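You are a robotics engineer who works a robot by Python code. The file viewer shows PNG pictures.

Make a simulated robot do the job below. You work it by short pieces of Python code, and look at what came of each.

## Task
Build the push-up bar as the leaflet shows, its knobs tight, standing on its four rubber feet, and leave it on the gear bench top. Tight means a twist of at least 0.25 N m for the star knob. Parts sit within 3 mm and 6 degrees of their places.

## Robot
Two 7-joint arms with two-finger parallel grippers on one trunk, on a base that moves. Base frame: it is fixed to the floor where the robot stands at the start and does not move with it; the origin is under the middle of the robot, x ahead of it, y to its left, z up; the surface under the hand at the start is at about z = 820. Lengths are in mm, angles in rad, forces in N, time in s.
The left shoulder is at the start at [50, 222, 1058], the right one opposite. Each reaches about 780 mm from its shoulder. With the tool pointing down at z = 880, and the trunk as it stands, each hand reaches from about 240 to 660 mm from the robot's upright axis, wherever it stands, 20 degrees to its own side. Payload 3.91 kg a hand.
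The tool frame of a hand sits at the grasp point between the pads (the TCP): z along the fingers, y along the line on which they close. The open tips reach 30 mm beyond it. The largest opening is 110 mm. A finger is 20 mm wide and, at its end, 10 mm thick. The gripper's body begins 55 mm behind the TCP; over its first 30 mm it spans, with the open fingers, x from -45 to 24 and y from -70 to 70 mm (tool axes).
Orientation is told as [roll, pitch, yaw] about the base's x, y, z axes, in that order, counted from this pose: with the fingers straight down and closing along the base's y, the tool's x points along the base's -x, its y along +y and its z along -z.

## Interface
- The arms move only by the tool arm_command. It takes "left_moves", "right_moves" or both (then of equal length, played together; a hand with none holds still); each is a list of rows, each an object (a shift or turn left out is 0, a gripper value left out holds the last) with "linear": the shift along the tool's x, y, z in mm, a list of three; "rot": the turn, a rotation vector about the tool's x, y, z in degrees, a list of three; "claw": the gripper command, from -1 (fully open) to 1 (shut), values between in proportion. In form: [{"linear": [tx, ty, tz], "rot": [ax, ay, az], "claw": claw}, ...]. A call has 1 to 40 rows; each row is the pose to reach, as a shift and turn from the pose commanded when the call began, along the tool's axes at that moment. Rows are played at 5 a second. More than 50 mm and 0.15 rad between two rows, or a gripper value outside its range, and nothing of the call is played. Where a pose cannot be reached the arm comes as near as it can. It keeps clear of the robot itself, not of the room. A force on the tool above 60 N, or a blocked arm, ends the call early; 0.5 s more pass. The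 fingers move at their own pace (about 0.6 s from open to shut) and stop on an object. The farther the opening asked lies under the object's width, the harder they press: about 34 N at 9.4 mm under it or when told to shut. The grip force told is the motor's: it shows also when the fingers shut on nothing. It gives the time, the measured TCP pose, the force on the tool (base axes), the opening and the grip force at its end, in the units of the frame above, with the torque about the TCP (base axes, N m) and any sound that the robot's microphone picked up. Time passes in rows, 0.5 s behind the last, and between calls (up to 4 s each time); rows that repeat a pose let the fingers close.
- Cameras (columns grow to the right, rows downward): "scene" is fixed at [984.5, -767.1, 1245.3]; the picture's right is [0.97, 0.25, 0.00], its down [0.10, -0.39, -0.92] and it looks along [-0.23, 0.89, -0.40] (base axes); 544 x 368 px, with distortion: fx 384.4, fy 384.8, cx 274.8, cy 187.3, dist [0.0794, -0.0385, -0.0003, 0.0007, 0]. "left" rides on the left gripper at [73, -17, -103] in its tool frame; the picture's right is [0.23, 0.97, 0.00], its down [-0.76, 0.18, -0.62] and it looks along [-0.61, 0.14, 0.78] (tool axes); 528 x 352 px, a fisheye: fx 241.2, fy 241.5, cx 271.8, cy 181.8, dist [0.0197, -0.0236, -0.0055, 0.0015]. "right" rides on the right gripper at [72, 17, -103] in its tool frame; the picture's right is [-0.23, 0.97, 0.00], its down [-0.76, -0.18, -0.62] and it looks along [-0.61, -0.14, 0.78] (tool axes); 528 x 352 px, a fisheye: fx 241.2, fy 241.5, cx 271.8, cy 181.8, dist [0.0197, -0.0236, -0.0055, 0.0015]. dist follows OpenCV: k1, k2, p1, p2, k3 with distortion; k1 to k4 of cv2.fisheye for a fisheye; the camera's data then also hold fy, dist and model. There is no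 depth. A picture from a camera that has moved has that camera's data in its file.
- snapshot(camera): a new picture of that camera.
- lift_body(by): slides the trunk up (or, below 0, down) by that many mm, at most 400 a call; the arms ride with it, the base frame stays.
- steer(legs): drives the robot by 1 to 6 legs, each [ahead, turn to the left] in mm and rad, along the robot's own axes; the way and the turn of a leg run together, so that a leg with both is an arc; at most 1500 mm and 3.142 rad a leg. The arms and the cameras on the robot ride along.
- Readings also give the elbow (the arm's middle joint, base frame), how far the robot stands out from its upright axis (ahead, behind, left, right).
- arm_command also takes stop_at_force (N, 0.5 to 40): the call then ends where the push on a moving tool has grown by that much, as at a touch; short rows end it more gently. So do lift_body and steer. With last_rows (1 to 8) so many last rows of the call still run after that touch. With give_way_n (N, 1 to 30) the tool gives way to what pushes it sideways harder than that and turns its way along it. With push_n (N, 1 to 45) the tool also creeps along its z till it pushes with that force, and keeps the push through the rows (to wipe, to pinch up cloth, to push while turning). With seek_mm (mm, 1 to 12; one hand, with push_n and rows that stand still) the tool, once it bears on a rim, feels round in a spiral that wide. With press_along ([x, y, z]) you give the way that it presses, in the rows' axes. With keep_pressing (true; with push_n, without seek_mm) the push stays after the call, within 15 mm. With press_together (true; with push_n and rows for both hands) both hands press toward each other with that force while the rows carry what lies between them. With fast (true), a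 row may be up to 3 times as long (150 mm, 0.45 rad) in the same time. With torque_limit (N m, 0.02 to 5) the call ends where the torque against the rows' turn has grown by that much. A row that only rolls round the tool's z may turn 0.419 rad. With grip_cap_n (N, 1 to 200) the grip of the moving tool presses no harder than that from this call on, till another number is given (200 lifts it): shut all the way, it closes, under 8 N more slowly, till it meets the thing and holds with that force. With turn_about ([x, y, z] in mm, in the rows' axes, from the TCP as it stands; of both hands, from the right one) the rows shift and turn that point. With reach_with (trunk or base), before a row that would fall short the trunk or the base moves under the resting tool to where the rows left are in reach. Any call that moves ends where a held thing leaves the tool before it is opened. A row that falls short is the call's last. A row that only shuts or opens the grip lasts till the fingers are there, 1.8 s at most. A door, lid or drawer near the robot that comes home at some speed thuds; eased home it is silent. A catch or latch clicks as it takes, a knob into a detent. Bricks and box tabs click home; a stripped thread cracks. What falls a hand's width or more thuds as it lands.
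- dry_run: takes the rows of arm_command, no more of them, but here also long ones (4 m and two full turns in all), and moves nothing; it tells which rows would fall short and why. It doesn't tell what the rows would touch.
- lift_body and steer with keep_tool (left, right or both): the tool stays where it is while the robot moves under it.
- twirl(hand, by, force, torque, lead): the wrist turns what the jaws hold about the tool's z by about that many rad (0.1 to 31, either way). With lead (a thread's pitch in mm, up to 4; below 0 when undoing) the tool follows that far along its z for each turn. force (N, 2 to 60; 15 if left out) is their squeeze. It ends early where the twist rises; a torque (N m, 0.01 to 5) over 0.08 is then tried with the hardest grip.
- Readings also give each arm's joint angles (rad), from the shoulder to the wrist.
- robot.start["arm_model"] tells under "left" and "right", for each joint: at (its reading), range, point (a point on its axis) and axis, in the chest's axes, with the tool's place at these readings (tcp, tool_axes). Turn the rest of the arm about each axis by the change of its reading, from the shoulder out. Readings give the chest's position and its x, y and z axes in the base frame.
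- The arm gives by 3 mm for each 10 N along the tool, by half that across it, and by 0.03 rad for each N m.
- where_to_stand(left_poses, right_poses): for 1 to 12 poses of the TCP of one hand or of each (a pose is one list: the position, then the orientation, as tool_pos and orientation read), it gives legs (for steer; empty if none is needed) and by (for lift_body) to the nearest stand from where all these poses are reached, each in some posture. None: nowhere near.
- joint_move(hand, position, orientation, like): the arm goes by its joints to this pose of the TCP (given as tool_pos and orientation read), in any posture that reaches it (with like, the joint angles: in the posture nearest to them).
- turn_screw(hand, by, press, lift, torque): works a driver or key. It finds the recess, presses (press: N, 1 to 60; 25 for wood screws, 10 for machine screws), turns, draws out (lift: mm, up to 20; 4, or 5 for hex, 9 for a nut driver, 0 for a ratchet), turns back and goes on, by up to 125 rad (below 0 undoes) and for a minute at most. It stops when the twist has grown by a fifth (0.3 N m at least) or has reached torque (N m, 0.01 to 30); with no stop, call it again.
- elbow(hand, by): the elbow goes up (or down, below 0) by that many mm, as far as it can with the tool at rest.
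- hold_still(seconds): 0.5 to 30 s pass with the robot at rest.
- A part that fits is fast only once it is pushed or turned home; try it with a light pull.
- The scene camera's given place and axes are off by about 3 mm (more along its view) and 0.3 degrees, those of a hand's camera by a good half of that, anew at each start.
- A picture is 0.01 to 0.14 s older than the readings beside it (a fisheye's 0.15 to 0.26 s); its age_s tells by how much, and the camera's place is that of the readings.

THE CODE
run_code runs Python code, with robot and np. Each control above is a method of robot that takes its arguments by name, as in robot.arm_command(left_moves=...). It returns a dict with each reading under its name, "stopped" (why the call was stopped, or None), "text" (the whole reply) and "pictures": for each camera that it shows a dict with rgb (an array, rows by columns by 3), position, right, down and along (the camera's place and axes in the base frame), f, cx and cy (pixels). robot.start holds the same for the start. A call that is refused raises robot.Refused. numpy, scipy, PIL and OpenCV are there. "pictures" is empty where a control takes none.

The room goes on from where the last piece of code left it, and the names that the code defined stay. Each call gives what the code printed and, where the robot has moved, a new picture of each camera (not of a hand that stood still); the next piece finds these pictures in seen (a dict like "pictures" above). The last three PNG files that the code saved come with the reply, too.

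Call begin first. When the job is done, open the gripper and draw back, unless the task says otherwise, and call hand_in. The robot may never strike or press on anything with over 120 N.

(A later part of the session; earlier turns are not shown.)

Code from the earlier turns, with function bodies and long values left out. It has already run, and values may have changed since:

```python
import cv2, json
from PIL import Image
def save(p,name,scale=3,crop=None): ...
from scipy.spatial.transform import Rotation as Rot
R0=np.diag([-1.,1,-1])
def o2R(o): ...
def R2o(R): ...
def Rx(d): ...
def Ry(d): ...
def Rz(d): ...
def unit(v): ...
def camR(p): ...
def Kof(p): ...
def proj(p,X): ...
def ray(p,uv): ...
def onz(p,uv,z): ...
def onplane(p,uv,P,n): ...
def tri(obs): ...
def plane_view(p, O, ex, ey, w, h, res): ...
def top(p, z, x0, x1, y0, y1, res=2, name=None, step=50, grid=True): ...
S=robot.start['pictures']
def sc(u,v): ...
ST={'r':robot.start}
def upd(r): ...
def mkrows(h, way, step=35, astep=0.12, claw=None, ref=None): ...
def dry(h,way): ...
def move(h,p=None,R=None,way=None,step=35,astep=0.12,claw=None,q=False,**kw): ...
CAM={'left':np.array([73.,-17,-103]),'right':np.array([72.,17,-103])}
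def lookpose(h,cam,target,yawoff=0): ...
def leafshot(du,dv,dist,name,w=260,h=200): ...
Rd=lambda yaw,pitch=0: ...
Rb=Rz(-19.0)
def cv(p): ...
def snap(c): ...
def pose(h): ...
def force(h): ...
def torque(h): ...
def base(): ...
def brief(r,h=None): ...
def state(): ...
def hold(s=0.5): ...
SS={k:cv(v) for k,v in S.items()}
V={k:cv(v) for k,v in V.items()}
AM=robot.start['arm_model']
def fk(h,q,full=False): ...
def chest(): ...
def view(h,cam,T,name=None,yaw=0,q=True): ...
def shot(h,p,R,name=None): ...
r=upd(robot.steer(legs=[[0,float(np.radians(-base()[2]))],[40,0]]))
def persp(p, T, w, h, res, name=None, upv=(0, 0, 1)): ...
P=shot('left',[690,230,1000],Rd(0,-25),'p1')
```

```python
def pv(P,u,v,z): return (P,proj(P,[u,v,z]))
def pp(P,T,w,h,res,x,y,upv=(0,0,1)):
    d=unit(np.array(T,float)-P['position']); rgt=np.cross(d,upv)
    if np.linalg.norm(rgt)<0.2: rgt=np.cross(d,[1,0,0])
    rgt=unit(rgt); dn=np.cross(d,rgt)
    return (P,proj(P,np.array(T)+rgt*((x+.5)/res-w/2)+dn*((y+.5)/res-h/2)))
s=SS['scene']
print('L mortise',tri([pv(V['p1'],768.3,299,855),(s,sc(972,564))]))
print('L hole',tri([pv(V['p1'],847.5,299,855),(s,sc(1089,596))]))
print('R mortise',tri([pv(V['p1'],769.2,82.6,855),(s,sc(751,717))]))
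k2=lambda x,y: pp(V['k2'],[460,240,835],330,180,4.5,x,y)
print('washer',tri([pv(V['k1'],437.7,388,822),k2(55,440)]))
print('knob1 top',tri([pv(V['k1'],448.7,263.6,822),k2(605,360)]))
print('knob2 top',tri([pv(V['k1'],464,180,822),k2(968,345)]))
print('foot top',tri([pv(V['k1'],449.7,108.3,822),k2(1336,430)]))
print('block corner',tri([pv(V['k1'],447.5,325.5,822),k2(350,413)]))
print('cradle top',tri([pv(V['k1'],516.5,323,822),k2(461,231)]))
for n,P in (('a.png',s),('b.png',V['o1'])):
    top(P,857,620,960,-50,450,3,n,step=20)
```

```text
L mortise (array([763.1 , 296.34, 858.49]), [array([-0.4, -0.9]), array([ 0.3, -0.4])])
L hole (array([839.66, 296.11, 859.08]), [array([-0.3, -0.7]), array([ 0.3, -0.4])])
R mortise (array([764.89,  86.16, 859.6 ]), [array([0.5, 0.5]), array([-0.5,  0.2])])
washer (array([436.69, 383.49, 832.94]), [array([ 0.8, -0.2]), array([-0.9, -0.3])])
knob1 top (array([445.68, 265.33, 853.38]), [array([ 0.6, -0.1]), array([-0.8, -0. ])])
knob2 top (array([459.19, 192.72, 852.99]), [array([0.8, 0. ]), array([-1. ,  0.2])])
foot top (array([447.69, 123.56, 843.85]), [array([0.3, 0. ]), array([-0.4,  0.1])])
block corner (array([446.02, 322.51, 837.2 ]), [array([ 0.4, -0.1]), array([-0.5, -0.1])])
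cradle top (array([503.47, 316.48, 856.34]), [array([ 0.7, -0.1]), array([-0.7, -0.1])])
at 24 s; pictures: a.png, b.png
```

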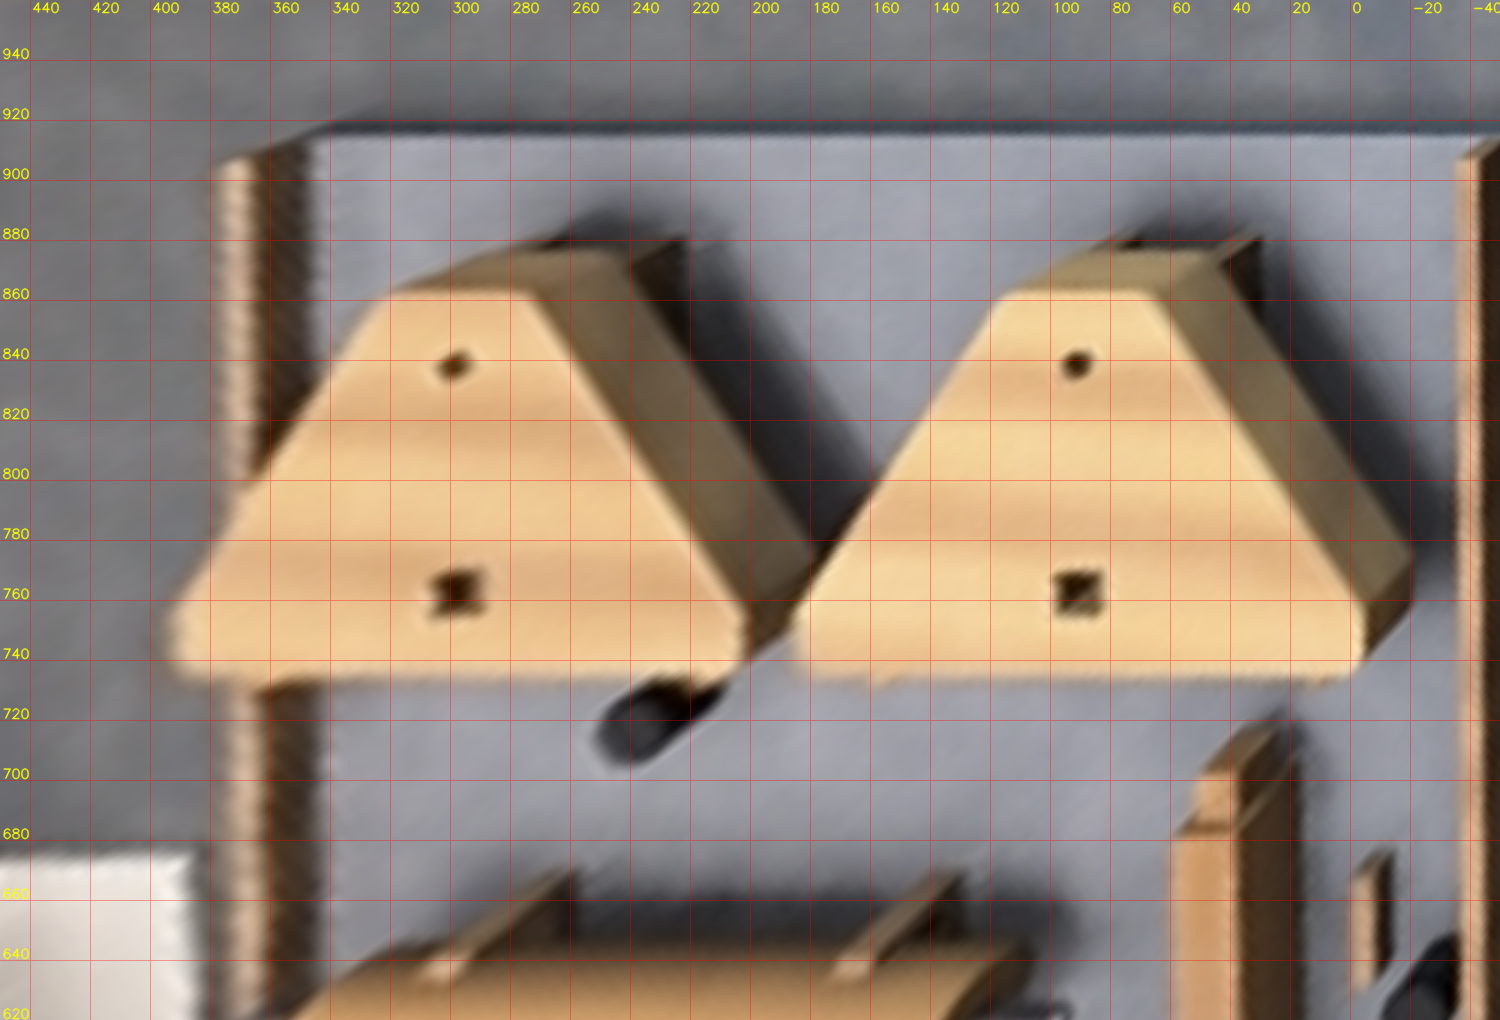

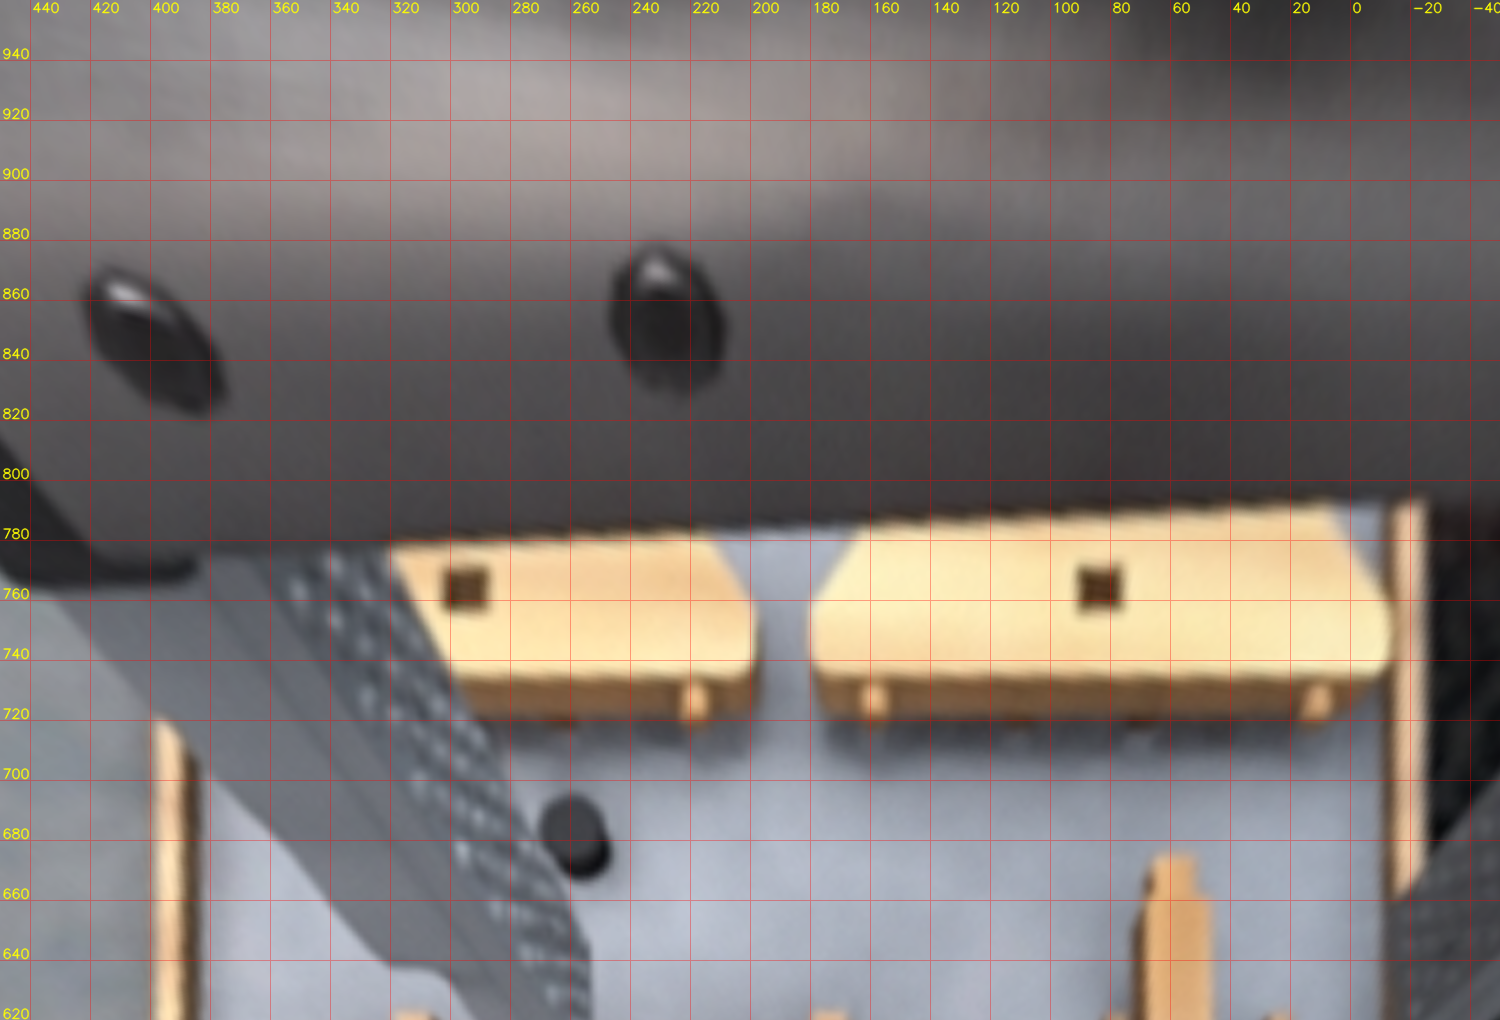

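```python
import time
LIM=np.array(AM['left']['range'])
def ikall(h,p,R,ch=None,n=72):
    c,C=ch if ch is not None else chest()
    p=C.T@(np.array(p,float)-c); R=C.T@R
    sg=1 if h=='left' else -1
    Sx=np.array([50,222.2*sg,0]); W=p-190*R[:,2]-Sx; d=np.linalg.norm(W)
    E=np.array([20,0,-297.6]); F=np.array([-20,0,-288.1])
    le,lf=np.linalg.norm(E),np.linalg.norm(F)
    cs=(d*d-le*le-lf*lf)/(2*le*lf)
    if abs(cs)>1: return np.zeros((0,7)),np.zeros((0,3))
    q4=np.arccos(cs)+np.arctan2(20,297.6)+np.arctan2(20,288.1)
    R4=Rot.from_rotvec([0,-q4,0]).as_matrix(); w0=E+R4@F
    a=unit(w0);b=unit(W); ax=np.cross(a,b); 
    Ra=Rot.from_rotvec(unit(ax)*np.arctan2(np.linalg.norm(ax),a@b)).as_matrix()
    ph=np.arange(n)*2*np.pi/n
    Rs=Rot.from_rotvec(ph[:,None]*b).as_matrix()@Ra
    e=Rot.from_matrix(Rs).as_euler('YXZ')
    Rw=np.transpose(Rs@R4,(0,2,1))@R@R0
    w=Rot.from_matrix(Rw).as_euler('ZYZ')
    el=(Rs@E+Sx)@C.T+c
    Q=[];EL=[]
    wrap=lambda x:(x+np.pi)%(2*np.pi)-np.pi
    for e1 in (e,np.c_[e[:,0]+np.pi,np.pi-e[:,1],e[:,2]+np.pi]):
        for w1 in (w,np.c_[w[:,0]+np.pi,-w[:,1],w[:,2]+np.pi]):
            q=wrap(np.c_[-e1[:,0],sg*e1[:,1],sg*e1[:,2],np.full(n,q4),sg*w1[:,0],-w1[:,1],sg*w1[:,2]])
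            ok=((q>=LIM[:,0])&(q<=LIM[:,1])).all(1); Q.append(q[ok]);EL.append(el[ok])
    return np.vstack(Q),np.vstack(EL)
def marg(Q): return np.minimum(Q-LIM[:,0],LIM[:,1]-Q).min(-1)
def ikshow(h,p,R,ch=None,k=3):
    Q,E=ikall(h,p,R,ch,36)
    m=marg(Q) if len(Q) else []
    for i in np.argsort(-np.array(m))[:k]: print('  q',Q[i],'m %.2f'%m[i],'elbow',E[i].round())
    if not len(Q): print('  none')
p,R=pose('left'); print(ST['r']['left_joint angles'])
Q,E=ikall('left',p,R); i=np.argmin(np.abs(Q-ST['r']['left_joint angles']).sum(1)); print(Q[i])
for yaw in (0,90,-90,180):
    print(yaw); ikshow('left',[437,383,900],Rd(yaw))
```

```text
[-1.162, 2.562, 1.194, 1.243, 1.66, -1.166, 0.644]
[ 1.54  0.57 -1.15  1.24  1.13 -1.55  0.58]
0
  q [-0.54  2.07  0.35  1.85  1.93 -1.24  0.43] m 0.49 elbow [ 180.  481. 1178.]
  q [-0.68  1.95  0.59  1.85  1.82 -1.37  0.48] m 0.47 elbow [ 176.  496. 1142.]
  q [ 2.16  1.29 -2.16  1.85  1.71 -1.51  0.5 ] m 0.41 elbow [ 175.  505. 1104.]
90
  q [-0.54  2.07  0.35  1.85 -1.21  1.24 -1.14] m 0.49 elbow [ 180.  481. 1178.]
  q [-0.54  2.07  0.35  1.85  1.93 -1.24  2.  ] m 0.49 elbow [ 180.  481. 1178.]
  q [-0.68  1.95  0.59  1.85  1.82 -1.37  2.05] m 0.47 elbow [ 176.  496. 1142.]
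-90
  q [-0.54  2.07  0.35  1.85 -1.21  1.24  2.  ] m 0.49 elbow [ 180.  481. 1178.]
  q [-0.54  2.07  0.35  1.85  1.93 -1.24 -1.14] m 0.49 elbow [ 180.  481. 1178.]
  q [-0.68  1.95  0.59  1.85  1.82 -1.37 -1.09] m 0.47 elbow [ 176.  496. 1142.]
180
  q [-0.54  2.07  0.35  1.85 -1.21  1.24  0.43] m 0.49 elbow [ 180.  481. 1178.]
  q [-0.68  1.95  0.59  1.85 -1.32  1.37  0.48] m 0.47 elbow [ 176.  496. 1142.]
  q [ 2.16  1.29 -2.16  1.85 -1.43  1.51  0.5 ] m 0.41 elbow [ 175.  505. 1104.]
at 24 s; pictures: none, as the robot has not moved
```

```python
def jmove(h,p,R,like=None):
    kw={}
    if like is not None: kw['like']=[float(x) for x in like]
    r=upd(robot.joint_move(hand=h,position=(Rb@np.array(p,float)).tolist(),orientation=R2o(Rb@R).tolist(),**kw)); brief(r,h)
    print('  q',r[h+'_joint angles'],'elbow',(Rb.T@np.array(r[h+'_elbow'])).round()); return r
move('left',way=[([600,230,1060],None),([400,230,1080],Rd(0))])
Q,E=ikall('left',[400,230,1080],Rd(0),n=36)
for q,e in zip(Q,E): print(q,e.round(),round(marg(q),2))
```

```text
left p [ 397.9  234.1 1080.6] z [ 0.01 -0.01 -1.  ] x [-1.    0.   -0.01] F [ 0.3 -0.1 -0.1] T [ 0.02  0.02 -0.02] w 110.1 g 0.0
[ 2.18  0.94 -1.59  1.89  2.08 -1.89  1.03] [ 246.  452. 1169.] 0.11
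[ 2.41  0.92 -1.88  1.89  2.16 -1.77  0.95] [ 224.  448. 1202.] 0.24
[ 2.61  0.86 -2.14  1.89  2.25 -1.66  0.87] [ 203.  438. 1233.] 0.35
[ 2.77  0.77 -2.36  1.89  2.34 -1.55  0.77] [ 183.  421. 1263.] 0.2
[ 2.88  0.66 -2.54  1.89  2.45 -1.45  0.67] [ 166.  398. 1289.] 0.03
[ 2.18  0.94 -1.59  1.89 -1.06  1.89 -2.11] [ 246.  452. 1169.] 0.11
[ 2.41  0.92 -1.88  1.89 -0.98  1.77 -2.19] [ 224.  448. 1202.] 0.24
[ 2.61  0.86 -2.14  1.89 -0.9   1.66 -2.28] [ 203.  438. 1233.] 0.35
[ 2.77  0.77 -2.36  1.89 -0.8   1.55 -2.37] [ 183.  421. 1263.] 0.2
[ 2.88  0.66 -2.54  1.89 -0.69  1.45 -2.48] [ 166.  398. 1289.] 0.03
[-0.96  2.2   1.55  1.89  2.08 -1.89  1.03] [ 246.  452. 1169.] 0.11
[-0.73  2.23  1.26  1.89  2.16 -1.77  0.95] [ 224.  448. 1202.] 0.24
[-0.53  2.28  1.    1.89  2.25 -1.66  0.87] [ 203.  438. 1233.] 0.28
[-0.37  2.37  0.78  1.89  2.34 -1.55  0.77] [ 183.  421. 1263.] 0.19
[-0.26  2.48  0.6   1.89  2.45 -1.45  0.67] [ 166.  398. 1289.] 0.09
[-0.96  2.2   1.55  1.89 -1.06  1.89 -2.11] [ 246.  452. 1169.] 0.11
[-0.73  2.23  1.26  1.89 -0.98  1.77 -2.19] [ 224.  448. 1202.] 0.24
[-0.53  2.28  1.    1.89 -0.9   1.66 -2.28] [ 203.  438. 1233.] 0.28
[-0.37  2.37  0.78  1.89 -0.8   1.55 -2.37] [ 183.  421. 1263.] 0.19
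[-0.26  2.48  0.6   1.89 -0.69  1.45 -2.48] [ 166.  398. 1289.] 0.09
at 26 s; pictures: scene, left
```

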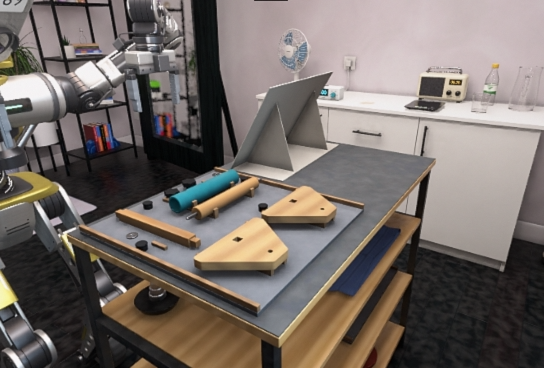

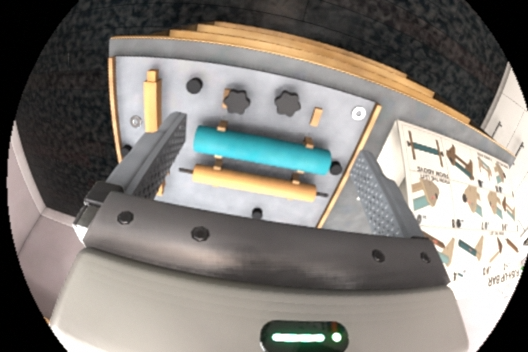

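```python
def jsim(h,q1,q0=None,n=8):
    q0=np.array(ST['r'][h+'_joint angles']) if q0 is None else np.array(q0); c,C=chest()
    for t in np.linspace(0,1,n+1):
        p,R,pts,_=fk(h,q0+(np.array(q1)-q0)*t,True)
        print('  tcp',(c+C@p).round(),'z',(C@R[:,2]).round(2),'elbow',(c+C@pts[3]).round())
print(ST['r']['left_joint angles'])
Q,E=ikall('left',[400,300,1000],Rd(0),n=36)
for q,e in zip(Q,E):
    if q[4]>0: print(q,e.round(),round(marg(q),2))
jsim('left',[2.18,0.94,-1.59,1.89,2.08,-1.89,1.03])
```

```text
[-0.658, 2.22, 1.178, 1.899, 2.18, -1.738, 0.915]
[ 1.83  1.2  -1.42  2.02  1.84 -1.89  0.86] [ 208.  494. 1096.] 0.12
[ 2.23  1.19 -1.88  2.02  1.92 -1.74  0.82] [ 193.  493. 1134.] 0.26
[ 2.55  1.12 -2.27  2.02  2.   -1.6   0.76] [ 179.  485. 1172.] 0.3
[ 2.75  1.01 -2.54  2.02  2.09 -1.47  0.69] [ 167.  470. 1209.] 0.02
[-0.91  1.95  1.26  2.02  1.92 -1.74  0.82] [ 193.  493. 1134.] 0.24
[-0.59  2.02  0.87  2.02  2.   -1.6   0.76] [ 179.  485. 1172.] 0.4
[-0.39  2.13  0.6   2.02  2.09 -1.47  0.69] [ 167.  470. 1209.] 0.43
[-0.27  2.26  0.4   2.02  2.2  -1.35  0.61] [ 158.  448. 1243.] 0.31
[-0.2   2.4   0.26  2.02  2.31 -1.23  0.51] [ 152.  421. 1274.] 0.17
[-0.17  2.54  0.14  2.02  2.45 -1.13  0.39] [ 149.  390. 1300.] 0.03
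  tcp [ 398.  235. 1081.] z [ 0.01 -0.01 -1.  ] elbow [ 213.  450. 1209.]
  tcp [ 384.  313. 1097.] z [ 0.07 -0.03 -1.  ] elbow [ 146.  479. 1202.]
  tcp [ 363.  366. 1091.] z [ 0.11 -0.13 -0.99] elbow [ 100.  502. 1166.]
  tcp [ 353.  386. 1069.] z [ 0.13 -0.28 -0.95] elbow [  85.  516. 1116.]
  tcp [ 361.  373. 1047.] z [ 0.11 -0.4  -0.91] elbow [ 103.  521. 1072.]
  tcp [ 378.  336. 1038.] z [ 0.04 -0.46 -0.89] elbow [ 145.  516. 1051.]
  tcp [ 393.  289. 1044.] z [-0.02 -0.42 -0.91] elbow [ 194.  502. 1062.]
  tcp [ 400.  249. 1059.] z [-0.05 -0.26 -0.97] elbow [ 233.  481. 1104.]
  tcp [ 400.  230. 1080.] z [ 0. -0. -1.] elbow [ 245.  453. 1169.]
at 26 s; pictures: none, as the robot has not moved
```

```python
jmove('left',[400,230,1080],Rd(0),[2.18,0.94,-1.59,1.89,2.08,-1.89,1.03])
def shot(h,p,R,name=None,q=False):
    r=move(h,p,R,q=True)
    if 'out of reach' in r['text']: brief(r,h)
    r=hold(0.5)
    if not q: brief(r,h)
    P=snap(h); P['tcp'],P['Rt']=pose(h); P['hand']=h
    if name: V[name]=P
    return P
W2=np.array([436.7,383.5,832.])
cal=[]
for i,(d,yaw,pit) in enumerate([([0,0,70],0,0),([20,-30,130],0,0),([-10,-10,80],-45,0),([0,-20,80],-90,0),([-10,-20,80],-135,0),([-10,-20,110],-60,-20),([-10,-30,90],45,0),([-30,-10,70],0,-25)]):
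    cal.append(shot('left',W2+d,Rd(yaw,pit)))
ims=[top(P,832,W2[0]-25,W2[0]+25,W2[1]-25,W2[1]+25,7,step=10) for P in cal]
Image.fromarray(np.vstack([np.hstack(ims[:4]),np.hstack(ims[4:])])).save('a.png')
state()
```

```text
left p [ 401.6  230.6 1079.5] z [ 0.  0. -1.] x [-1.  0.  0.] F [ 0.5 -0.6  0.1] T [0.01 0.01 0.  ] w 110.1 g 0.1
  q [2.115, 0.937, -1.51, 1.89, 2.056, -1.927, 1.045] elbow [ 249.  451. 1160.]
left p [434.  382.3 902. ] z [-0.  0. -1.] x [-1.  0.  0.] F [ 0.6  0.  -0.4] T [-0.03  0.02  0.05] w 110.1 g 0.0
left p [455.4 352.9 962. ] z [-0.  0. -1.] x [-1.  0.  0.] F [-0.1  0.2  0.3] T [-0.02  0.03  0.01] w 110.1 g 0.1
left p [428.7 372.1 912.8] z [ 0.   -0.01 -1.  ] x [-0.71  0.71 -0.01] F [0.3 0.2 0. ] T [-0.01 -0.    0.01] w 110.1 g 0.0
left p [437.3 364.4 910.2] z [ 0.  0. -1.] x [0. 1. 0.] F [-0.2 -0.8 -0.5] T [ 0.02  0.02 -0.02] w 110.1 g 0.0
left p [426.8 364.9 912.6] z [ 0. -0. -1.] x [ 0.71  0.7  -0.  ] F [ 0.6  0.1 -0.5] T [0.02 0.01 0.02] w 110.1 g 0.1
left p [425.2 363.3 943.6] z [ 0.17 -0.3  -0.94] x [-0.47  0.81 -0.34] F [-0.7  0.5  0.1] T [ 0.03 -0.03 -0.02] w 110.1 g 0.1
left p [427.5 352.7 920.8] z [-0.  0. -1.] x [-0.71 -0.71 -0.  ] F [-0.   0.4  0.4] T [-0.05  0.02  0.02] w 110.1 g 0.1
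left p [405.8 373.2 902.4] z [ 0.42  0.   -0.91] x [-0.91 -0.   -0.42] F [-0.4 -0.6 -1.2] T [0.03 0.01 0.03] w 110.1 g 0.0
base [40.84  1.48  0.26] out [438.0, 293.0, 582.0, 481.0] trunk [-306.0, 177.0] chest [  39.59   -0.12 1062.2 ]
left [1.679, 1.67, -1.625, 2.278, 1.342, -1.26, 0.639] elbow [  79.23  521.51 1062.  ]
right [2.171, 0.782, -1.639, 1.778, -1.07, 1.824, -1.758] elbow [ 280.7  -417.46 1186.7 ]
at 52 s; pictures: scene, left, a.png
```

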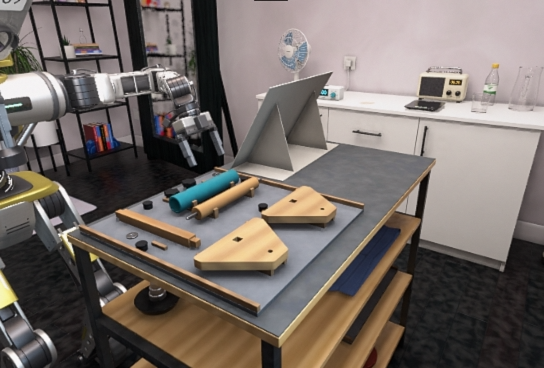

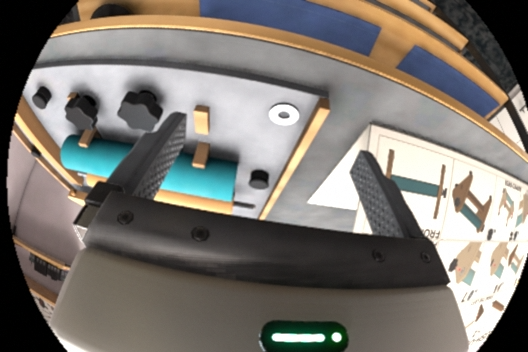

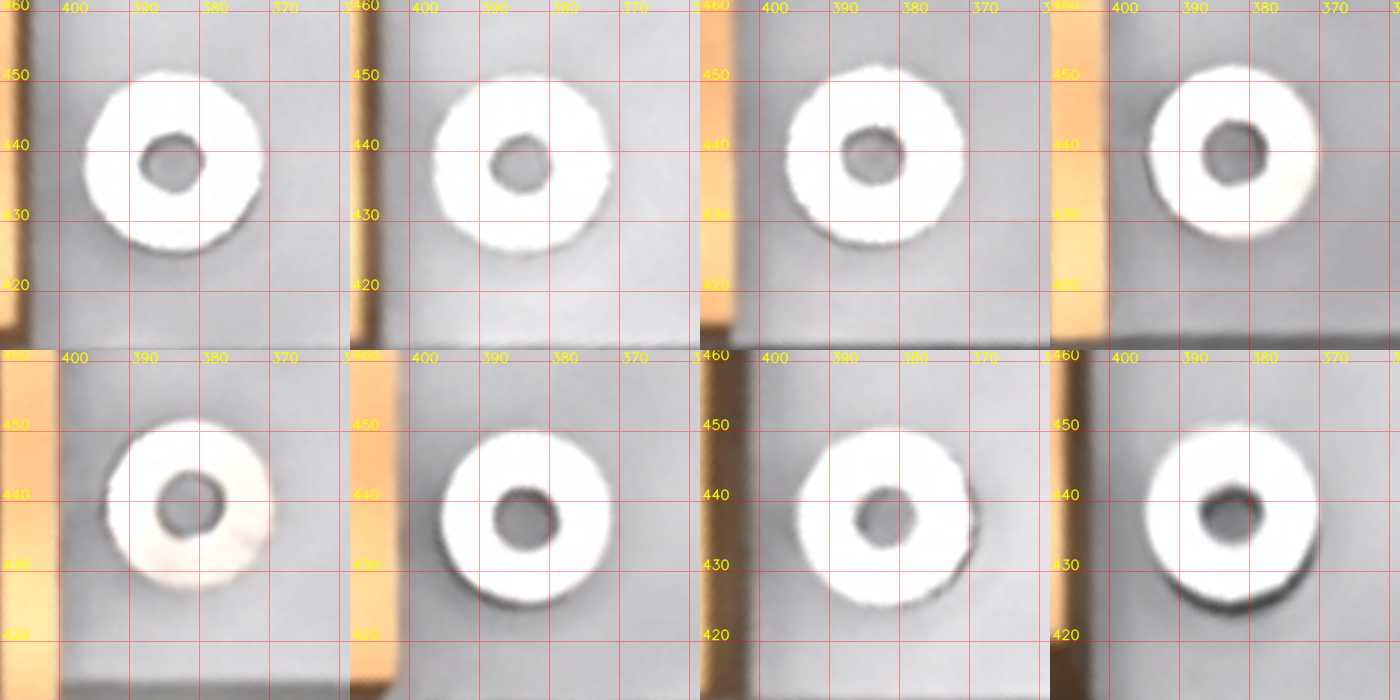

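```python
from scipy.optimize import least_squares
from scipy import ndimage as ndi
def sample(P,X,ch=None):
    m=proj(P,X); g=P['rgb'].astype(float); g=g.mean(2) if ch is None else g@np.array(ch,float)
    return ndi.map_coordinates(g,[m[...,1],m[...,0]],order=3,mode='nearest')
def circfit(P,c,r,dr=2.5,sign=-1,ch=None,angs=None,e1=(1,0,0),e2=(0,1,0),fixr=False):
    # edge on a circle in the plane; sign -1: gets darker outward
    c=np.array(c,float); e1=np.array(e1,float); e2=np.array(e2,float)
    an=np.radians(np.arange(0,360,6.) if angs is None else np.array(angs,float))
    for it in range(3):
        rs=np.arange(r-dr,r+dr,0.05); D=np.cos(an)[:,None]*e1+np.sin(an)[:,None]*e2
        g=sample(P,c+rs[None,:,None]*D[:,None,:],ch); d=sign*np.gradient(ndi.gaussian_filter1d(g,4,axis=1),axis=1)
        k=d.argmax(1); pts=np.c_[np.cos(an),np.sin(an)]*rs[k][:,None]
        f=least_squares(lambda x:np.hypot(pts[:,0]-x[0],pts[:,1]-x[1])-(r if fixr else x[2]),[0,0,r],loss='soft_l1',f_scale=0.15)
        c=c+f.x[0]*e1+f.x[1]*e2; r=r if fixr else f.x[2]
    return c,r,np.median(np.abs(f.fun))
obsL=[]
for P in cal:
    c,r,e=circfit(P,[438.7,382.7,832],12.4); c2,r2,e2=circfit(P,c,4.5,2,+1)
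    print(c,round(r,2),round(e,2),c2,round(r2,2), P['Rt'].T@(P['position']-P['tcp']))
    obsL.append((P,proj(P,(c+c2)/2),0))
def applycal(P,x):
    q=dict(P); Rt=P['Rt']; M=Rt@Rot.from_rotvec(np.radians(x[3:6])).as_matrix()@Rt.T
    q['position']=P['position']+Rt@x[:3]
    for k in ('right','down','along'): q[k]=M@P[k]
    return q
def fitcal(obs,X0):
    X0=np.array(X0,float)
    def res(x):
        X=x[6:].reshape(-1,3)
        return np.concatenate([(proj(applycal(P,x),X[i])-uv)/0.3 for P,uv,i in obs]+[x[:3]/1.7,x[3:6]/0.18])
    f=least_squares(res,np.r_[np.zeros(6),X0.ravel()]); cov=np.linalg.inv(f.jac.T@f.jac)
    print('cal',f.x[:6],'+-',np.sqrt(np.diag(cov))[:6]);print(f.x[6:].reshape(-1,3),np.sqrt(np.diag(cov))[6:]); print('res px',(f.fun[:-6]*0.3).reshape(-1,2).T)
    return f.x
x=fitcal(obsL,[[438,383,832]])
```

```text
[438.65 383.76 832.  ] 12.6 0.1 [438.41 383.78 832.  ] 4.43 [  73.15  -15.88 -103.06]
[438.37 384.01 832.  ] 12.61 0.1 [438.17 383.9  832.  ] 4.32 [  71.43  -16.87 -103.26]
[439.47 383.5  832.  ] 12.61 0.1 [439.4  383.68 832.  ] 4.44 [  73.82  -16.1  -103.92]
[439.97 382.19 832.  ] 12.07 0.1 [439.77 382.09 832.  ] 4.73 [  72.24  -17.48 -104.01]
[439.62 381.37 832.  ] 11.78 0.1 [439.57 381.26 832.  ] 4.91 [  71.37  -16.87 -104.11]
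[437.93 383.28 832.  ] 12.12 0.07 [437.51 383.38 832.  ] 4.63 [  71.95  -18.32 -102.88]
[437.87 382.08 832.  ] 12.53 0.1 [437.74 381.92 832.  ] 4.33 [  72.25  -17.42 -103.07]
[438.47 382.53 832.  ] 12.33 0.1 [438.08 382.48 832.  ] 4.36 [  72.4   -16.84 -103.82]
cal [ 0.02 -0.67  1.12  0.01 -0.08  0.3 ] +- [0.71 0.55 0.83 0.15 0.16 0.16]
[[438.72 382.07 831.04]] [0.14 0.15 0.65]
res px [[-0.72 -0.83 -0.63 -0.12 -0.17  0.92  0.59  0.87]
 [-0.26 -0.3   0.06 -0.33 -0.29  1.03  0.42 -0.27]]
at 52 s; pictures: none, as the robot has not moved
```

```python
for i in range(3):
    r=hold(0.5); print(r['t'],r['left_tool_pos'],r['left_orientation'],r['left_joint angles'],r['chest position'],r['robot x, y, heading'])
    r=robot.snapshot(camera='left'); P=r['pictures']['left']; print(r['text'][:200],P['position'],P['along']*1000,P['right']*1000)
print(r.keys())
```

```text
52.8 [505.3, 220.7, 902.5] [0.0, -0.439, -0.33] [1.679, 1.67, -1.625, 2.278, 1.342, -1.26, 0.641] [37.4, -13.0, 1062.2] [39.1, -11.9, -0.327]
taken [396.1 240.2 965.6] [ 880.3 -152.8 -449.1] [121.5 987.8 -97.9]
53.3 [505.3, 220.7, 902.5] [0.0, -0.439, -0.33] [1.679, 1.67, -1.625, 2.278, 1.342, -1.26, 0.641] [37.4, -13.0, 1062.2] [39.1, -11.9, -0.327]
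taken [396.1 240.2 965.6] [ 880.3 -152.9 -449.1] [121.6 987.8 -97.9]
53.8 [505.3, 220.7, 902.5] [0.0, -0.439, -0.33] [1.679, 1.67, -1.625, 2.278, 1.342, -1.26, 0.641] [37.4, -13.0, 1062.2] [39.1, -11.9, -0.327]
taken [396.1 240.2 965.6] [ 880.3 -152.9 -449.1] [121.5 987.8 -97.9]
dict_keys(['stopped', 'text', 'taken', 'pictures'])
at 54 s; pictures: scene
```

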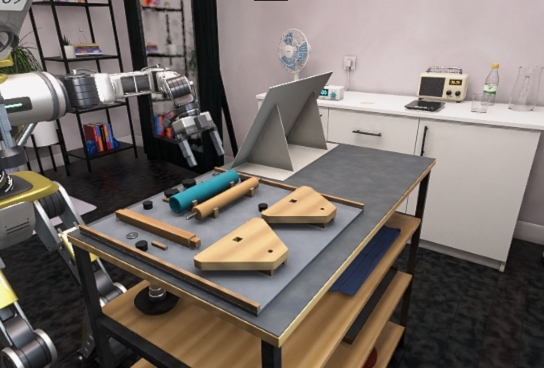

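```python
move('left',[438,375,900],Rd(0),q=True); hold(0.5)
for i in range(9):
    if i: upd(robot.arm_command(left_moves=[{'linear':[0,2.0 if i<=4 else -2.0,0]}]))
    r=hold(0.5); P=snap('left'); c,rr,e=circfit(P,[438.7,382.7,831],12.5)
    cc,C=chest(); pf,_=fk('left',r['left_joint angles'])
    print(pose('left')[0],P['position'],'fk',cc+C@pf,'washer',c[:2],'rel',(c-P['position'])[:2],P['along']*1000)
```

```text
[439.47 376.17 901.5 ] [ 365.45  358.94 1002.9 ] fk [439.31 375.96 899.32] washer [437.99 383.14] rel [72.54 24.2 ] [ 607.83  139.7  -781.7 ]
[438.37 379.07 899.4 ] [ 365.87  361.09 1003.4 ] fk [438.99 377.19 899.27] washer [438.66 383.07] rel [72.79 21.98] [ 606.44  139.75 -782.8 ]
[438.84 379.87 899.5 ] [ 365.57  363.21 1002.6 ] fk [439.38 378.97 898.58] washer [438.31 383.72] rel [72.74 20.51] [ 606.85  139.47 -782.5 ]
[439.2  381.26 899.8 ] [ 365.61  364.91 1003.4 ] fk [438.83 381.3  899.14] washer [438.75 382.85] rel [73.14 17.93] [ 607.47  138.31 -782.2 ]
[439.26 382.02 900.  ] [ 367.18  366.83 1003.1 ] fk [439.18 382.63 899.16] washer [440.19 383.54] rel [73.02 16.71] [ 608.25  139.11 -781.4 ]
[439.12 383.03 898.9 ] [ 365.65  364.82 1002.7 ] fk [438.84 381.58 899.42] washer [438.53 382.91] rel [72.88 18.09] [ 606.72  139.85 -782.5 ]
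[439.47 380.19 900.2 ] [ 365.19  363.08 1003.  ] fk [438.9  379.2  898.78] washer [437.96 383.66] rel [72.77 20.59] [ 607.04  139.85 -782.2 ]
[438.82 378.38 901.3 ] [ 365.94  360.9  1003.3 ] fk [439.35 377.25 899.38] washer [438.86 382.84] rel [72.92 21.94] [ 607.06  138.27 -782.5 ]
[439.79 375.86 899.4 ] [ 364.89  358.11 1002.  ] fk [439.19 374.78 897.78] washer [437.52 382.76] rel [72.63 24.66] [ 607.42  139.67 -782.1 ]
at 64 s; pictures: scene, left
```

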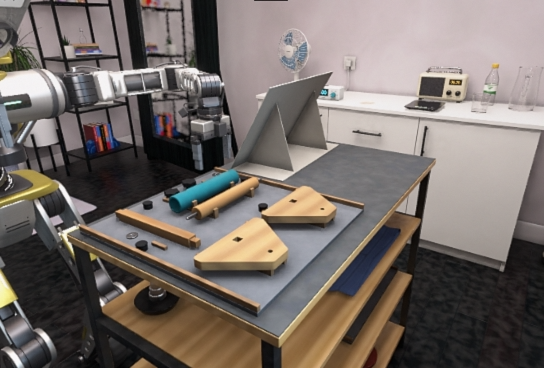

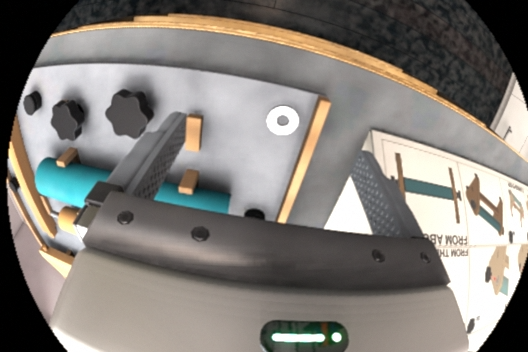

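```python
def mount(h):
    sg=1 if h=='left' else -1
    Rm=Rz(-13.1*sg)  # placeholder, replaced by the mean below
    return Rm
MS={'left':[],'right':[]}
def addmount(h,P,tp):
    MS[h].append((tp[1].T@(P['position']-tp[0]),tp[1].T@camR(P)))
for P in cal: addmount('left',P,(P['tcp'],P['Rt']))
addmount('right',SS['right'],(Rb.T@np.array(robot.start['right_tool_pos']),Rb.T@o2R(robot.start['right_orientation'])))
Ml=Rot.from_matrix([m[1] for m in MS['left']]).mean().as_matrix(); print(Ml.round(4)*100, MS['right'][0][1].round(4)*100,sep='\n')
Mr=np.diag([1,-1,1])@Ml@np.diag([-1,1,1])
MOUNT={'left':[np.array([72.5,-17,-103.4]),Ml],'right':[np.array([72.5,17,-103.4]),Mr]}
CAL={'left':np.zeros(6),'right':np.zeros(6)}
def atpose(P,h,p,R,x=None):
    x=CAL[h] if x is None else x
    q=dict(P); M=R@Rot.from_rotvec(np.radians(x[3:6])).as_matrix()@MOUNT[h][1]
    q['position']=p+R@(MOUNT[h][0]+x[:3]); q['right'],q['down'],q['along']=M.T; q['tcp'],q['Rt'],q['hand']=np.array(p),R,h
    return q
def intool(P,h=None): return atpose(P,h or P['hand'],np.zeros(3),np.eye(3))
def grip(h,w,n=4,**kw):
    c=float(np.clip(1-2*w/110,-1,1))
    r=upd(robot.arm_command(**{h+'_moves':[{'claw':c}]*n},**kw)); brief(r,h); return r
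def overlay(P,polys,crop=None,scale=5,name=None,col=(255,0,0)):
    im=P['rgb']; crop=crop or (0,0,im.shape[1],im.shape[0])
    im=cv2.resize(im[crop[1]:crop[3],crop[0]:crop[2]],None,fx=scale,fy=scale,interpolation=cv2.INTER_CUBIC)
    for pl in polys:
        pl=np.array(pl,float); pts=np.vstack([np.linspace(pl[i],pl[i+1],8) for i in range(len(pl)-1)])
        m=(proj(P,pts)-crop[:2]+.5)*scale-.5
        cv2.polylines(im,[np.round(m*16).astype(np.int32)],False,col,1,cv2.LINE_AA,4)
    if name: Image.fromarray(im).save(name)
    return im
def fingers(w):
    out=[]
    for s in (-1,1):
        y=s*w/2; out+= [[(10,y,-30),(10,y,30),(-10,y,30),(-10,y,-30)],[(10,y,30),(10,y+s*10,30),(10,y+s*10,0)]]
    return out
F={}
for w in (60,25,0):
    r=grip('left',w,6); P=snap('left'); P['hand']='left'; F[w]=(P,r['left_grip_width'])
ims=[overlay(intool(P),fingers(w),(180,105,360,235),5) for P,w in F.values()]
Image.fromarray(np.vstack(ims[1:])).save('a.png');Image.fromarray(ims[0]).save('b.png')
```

```text
[[ 22.75 -76.1  -60.75]
 [ 97.38  17.8   14.17]
 [  0.03 -62.38  78.16]]
[[-22.86 -76.16 -60.64]
 [ 97.35 -17.82 -14.31]
 [  0.1  -62.3   78.22]]
left p [439.8 376.  899.4] z [-0. -0. -1.] x [-1. -0.  0.] F [-0.3 -0.2 -0.3] T [0.01 0.01 0.01] w 59.6 g 0.1
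left p [439.8 376.  899.4] z [-0. -0. -1.] x [-1. -0.  0.] F [-0.4  0.8 -0.2] T [-0.   -0.02 -0.02] w 24.7 g 0.0
left p [439.8 376.  899.4] z [-0. -0. -1.] x [-1. -0.  0.] F [-0.  -0.5 -0.2] T [-0.02 -0.01  0.01] w 0.2 g 27.0
at 69 s; pictures: scene, left, a.png, b.png
```

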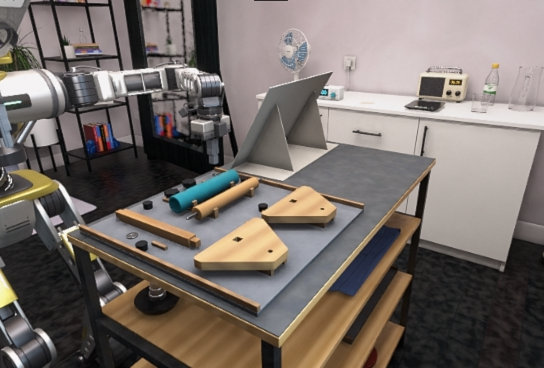

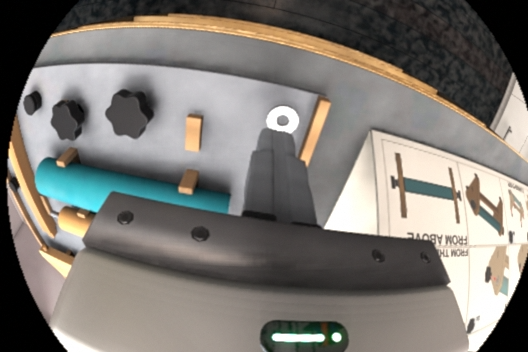

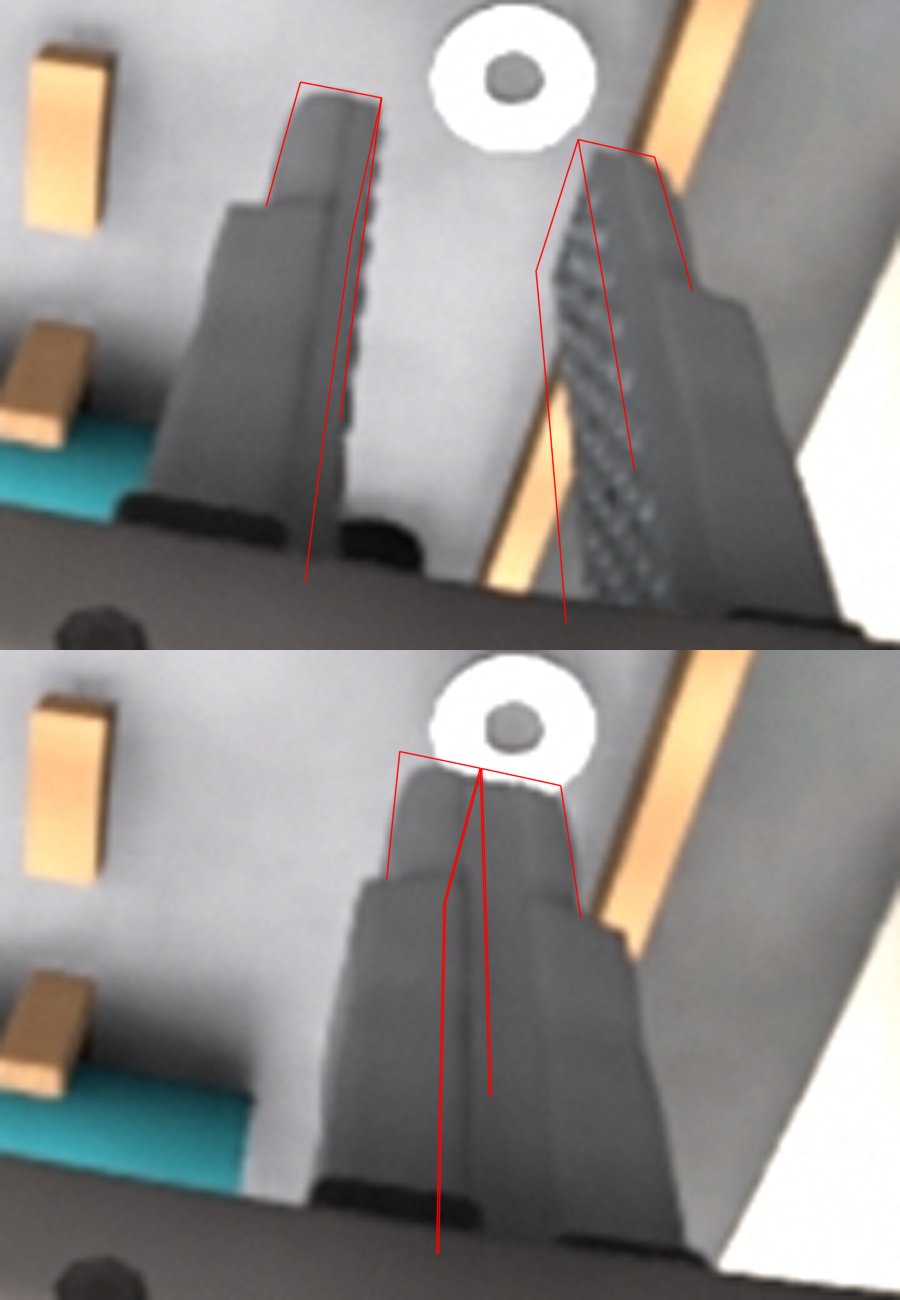

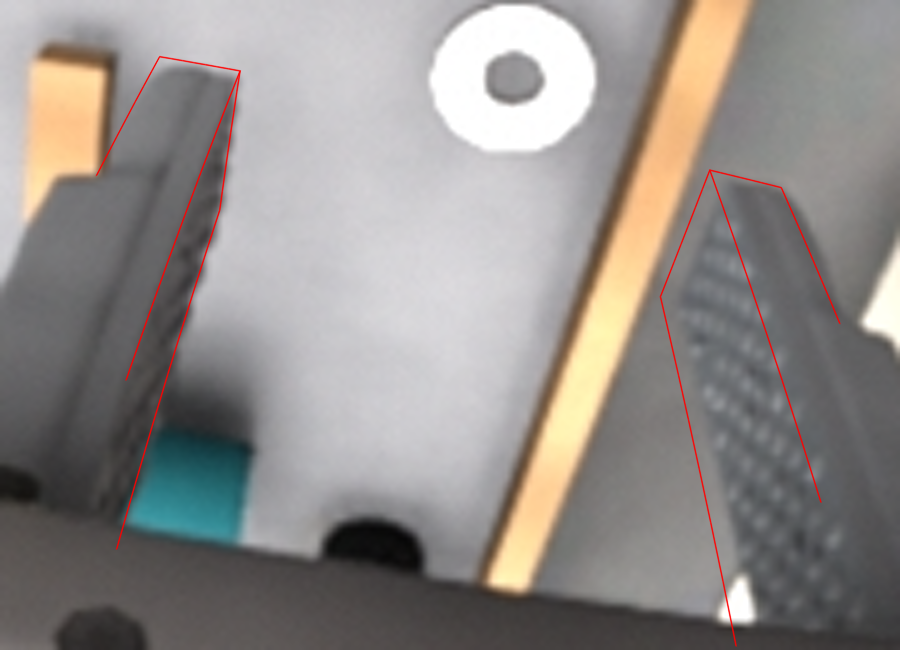

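```python
CMD={};NS={}
def sync(h=None,s=0.5):
    if s: hold(s)
    for k in ([h] if h else ['left','right']): CMD[k]=pose(k); NS[k]=1
def blend(h):
    p,R=pose(h); pc,Rc=CMD[h]; NS[h]+=1; g=max(1/NS[h],0.2)
    if np.linalg.norm(p-pc)>3.5: print('  (resync',h,(p-pc).round(1),')'); g=1; NS[h]=1
    CMD[h]=(pc+g*(p-pc),Rot.from_rotvec(g*Rot.from_matrix(R@Rc.T).as_rotvec()).as_matrix()@Rc)
def bad(r): return bool(r.get('stopped')) or 'out of reach' in r['text']
def move(h,p=None,R=None,way=None,step=35,astep=0.12,claw=None,q=False,extra=0,**kw):
    way=way or [(p,R)]
    rows=mkrows(h,way,step,astep,claw,ref=CMD[h]); rows+=[rows[-1]]*extra
    assert len(rows)<=40,len(rows)
    pp_,RR=CMD[h]
    for a,b in way:
        pp_=pp_ if a is None else np.array(a,float); RR=RR if b is None else b
    r=upd(robot.arm_command(**{h+'_moves':rows},**kw))
    if bad(r) or any(k in kw for k in ('push_n','give_way_n')): sync(h,0)
    else: CMD[h]=(pp_,RR)
    if not q or bad(r): brief(r,h)
    return r
def rel(h,d=(0,0,0),tool=False,rot=None,**kw):
    p,R=CMD[h]; d=np.array(d,float)
    return move(h,p+(R@d if tool else d),R if rot is None else rot@R,**kw)
def look(h,name=None,s=0.5,bl=True):
    hold(s)
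    if bl: blend(h)
    P=atpose(snap(h),h,*(CMD[h] if bl else pose(h)))
    if name: V[name]=P
    return P
def shot(h,p,R,name=None,**kw):
    move(h,p,R,q=True,**kw); return look(h,name)
def jmove(h,p,R,like=None):
    kw={}
    if like is not None: kw['like']=[float(x) for x in like]
    r=upd(robot.joint_move(hand=h,position=(Rb@np.array(p,float)).tolist(),orientation=R2o(Rb@R).tolist(),**kw)); brief(r,h)
    print('  q',r[h+'_joint angles'],'elbow',(Rb.T@np.array(r[h+'_elbow'])).round()); sync(h); return r
grip('left',70); sync()
def calrun(h,W,plan,r0=12.4):
    out=[]
    for d,yaw,pit in plan:
        move(h,W+d,Rd(yaw,pit),q=True); hold(0.8); P=snap(h); Pm=dict(P)
        P=atpose(P,h,*CMD[h]); P['meas']=pose(h); P['cmeas']=Pm['position']; out.append(P)
    return out
W2=np.array([438.7,382.5,831.])
plan=[([0,-5,55],y,0) for y in (30,-15,-60,-105,-150)]+[([0,-15,120],y,0) for y in (-120,-60,0)]+[([-20,-5,60],0,-25),([15,-5,70],0,15),([0,-40,70],-90,-30)]
cal2=calrun('left',W2,plan)
obs=[]
for P in cal2:
    c,r,e=circfit(P,W2,12.4); c2,r2,e2=circfit(P,c,4.5,2,+1)
    print(c,round(r,2),round(e,2),c2,round(r2,2),'meas-cmd',P['meas'][0]-P['tcp'],P['cmeas']-P['position'],np.degrees(Rot.from_matrix(P['meas'][1]@P['Rt'].T).as_rotvec()))
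    obs.append((P,proj(P,(c+c2)/2),0))
x=fitcal(obs,[W2])
```

```text
left p [439.8 376.  899.4] z [-0. -0. -1.] x [-1. -0.  0.] F [-0.9 -1.1 -1. ] T [-0.01 -0.03  0.03] w 70.5 g 0.1
[438.86 383.37 831.  ] 12.63 0.08 [438.55 383.12 831.  ] 4.47 meas-cmd [-0.23  1.29  0.  ] [-0.44  1.66  0.3 ] [-0.17 -0.16 -0.17]
[439.79 383.33 831.  ] 12.58 0.1 [439.59 383.4  831.  ] 4.47 meas-cmd [-0.41  0.27  1.  ] [-1.38  1.58 -0.1 ] [-0.17 -0.19 -0.21]
[440.28 383.13 831.  ] 12.0 0.1 [439.86 383.62 831.  ] 5.04 meas-cmd [-0.48  0.46  0.1 ] [-0.09 -0.28 -0.9 ] [-0.09 -0.18 -0.24]
[439.96 381.66 831.  ] 11.58 0.22 [439.6  381.34 831.  ] 5.03 meas-cmd [-0.29  0.84  0.3 ] [-1.25  1.03 -0.3 ] [-0.09 -0.33 -0.05]
[438.62 381.44 831.  ] 11.86 0.1 [438.97 381.6  831.  ] 5.03 meas-cmd [ 0.16  0.15 -0.6 ] [-1.1   0.97 -0.1 ] [-0.27 -0.22  0.15]
[440.04 382.26 831.  ] 11.74 0.11 [440.05 382.27 831.  ] 4.9 meas-cmd [-0.98  0.24  0.7 ] [-1.85 -0.48  0.8 ] [ 0.19 -0.24 -0.17]
[439.6  382.64 831.  ] 12.49 0.1 [439.34 382.82 831.  ] 4.51 meas-cmd [ 0.1  -0.44  0.7 ] [-1.06 -0.98 -1.  ] [ 0.29 -0.16 -0.18]
[438.93 383.51 831.  ] 12.79 0.15 [438.72 383.54 831.  ] 4.27 meas-cmd [ 0.26 -0.28  0.9 ] [-1.29 -0.43 -0.3 ] [ 0.   -0.23  0.04]
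[440.05 383.25 831.  ] 12.66 0.11 [439.76 383.32 831.  ] 4.34 meas-cmd [0.45 0.56 0.1 ] [ 0.27 -0.5   0.13] [0.36 0.19 0.26]
[439.71 383.46 831.  ] 11.63 0.25 [439.42 383.18 831.  ] 5.45 meas-cmd [-1.43  0.22 -0.1 ] [-1.37  1.4  -1.34] [-0.11 -0.05 -0.05]
[440.47 383.   831.  ] 11.71 0.14 [440.24 382.83 831.  ] 4.98 meas-cmd [-1.01 -0.47  0.2 ] [-1.55 -0.74 -1.  ] [ 0.15 -0.25 -0.01]
cal [-0.51 -1.07  1.97 -0.07 -0.08 -0.15] +- [0.55 0.36 0.51 0.12 0.13 0.13]
[[439.04 382.43 831.48]] [0.09 0.1  0.52]
res px [[ 0.08 -0.05 -0.71  0.12  0.41 -0.26  0.43 -0.21  0.35  0.19 -0.28]
 [ 0.43 -0.01  0.68 -0.48 -0.33  0.15  0.01  0.19 -0.19 -0.4  -0.02]]
at 100 s; pictures: scene, left
```

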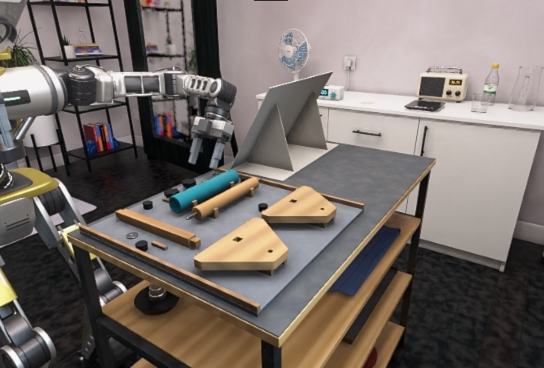

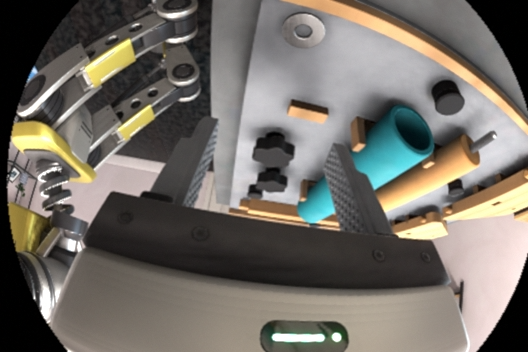

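```python
CAL['left']=x[:6].copy(); W2=x[6:9].copy()
ims=[overlay(intool(P),fingers(w),(220,110,340,200),6) for P,w in list(F.values())[1:]]
Image.fromarray(np.hstack(ims)).save('c.png')
move('left',[450,330,980],Rd(0),q=True,claw=-1)
shot('left',[570,260,960],Rd(0),'m1')
shot('left',[560,150,960],Rd(-20),'m2')
shot('left',[600,360,950],Rd(-60),'m3')
top(V['m1'],853,480,660,60,430,4,'a.png',step=20)
top(V['m3'],853,480,660,60,430,4,'b.png',step=20)
```

```text
at 109 s; pictures: scene, left, c.png, a.png, b.png
```

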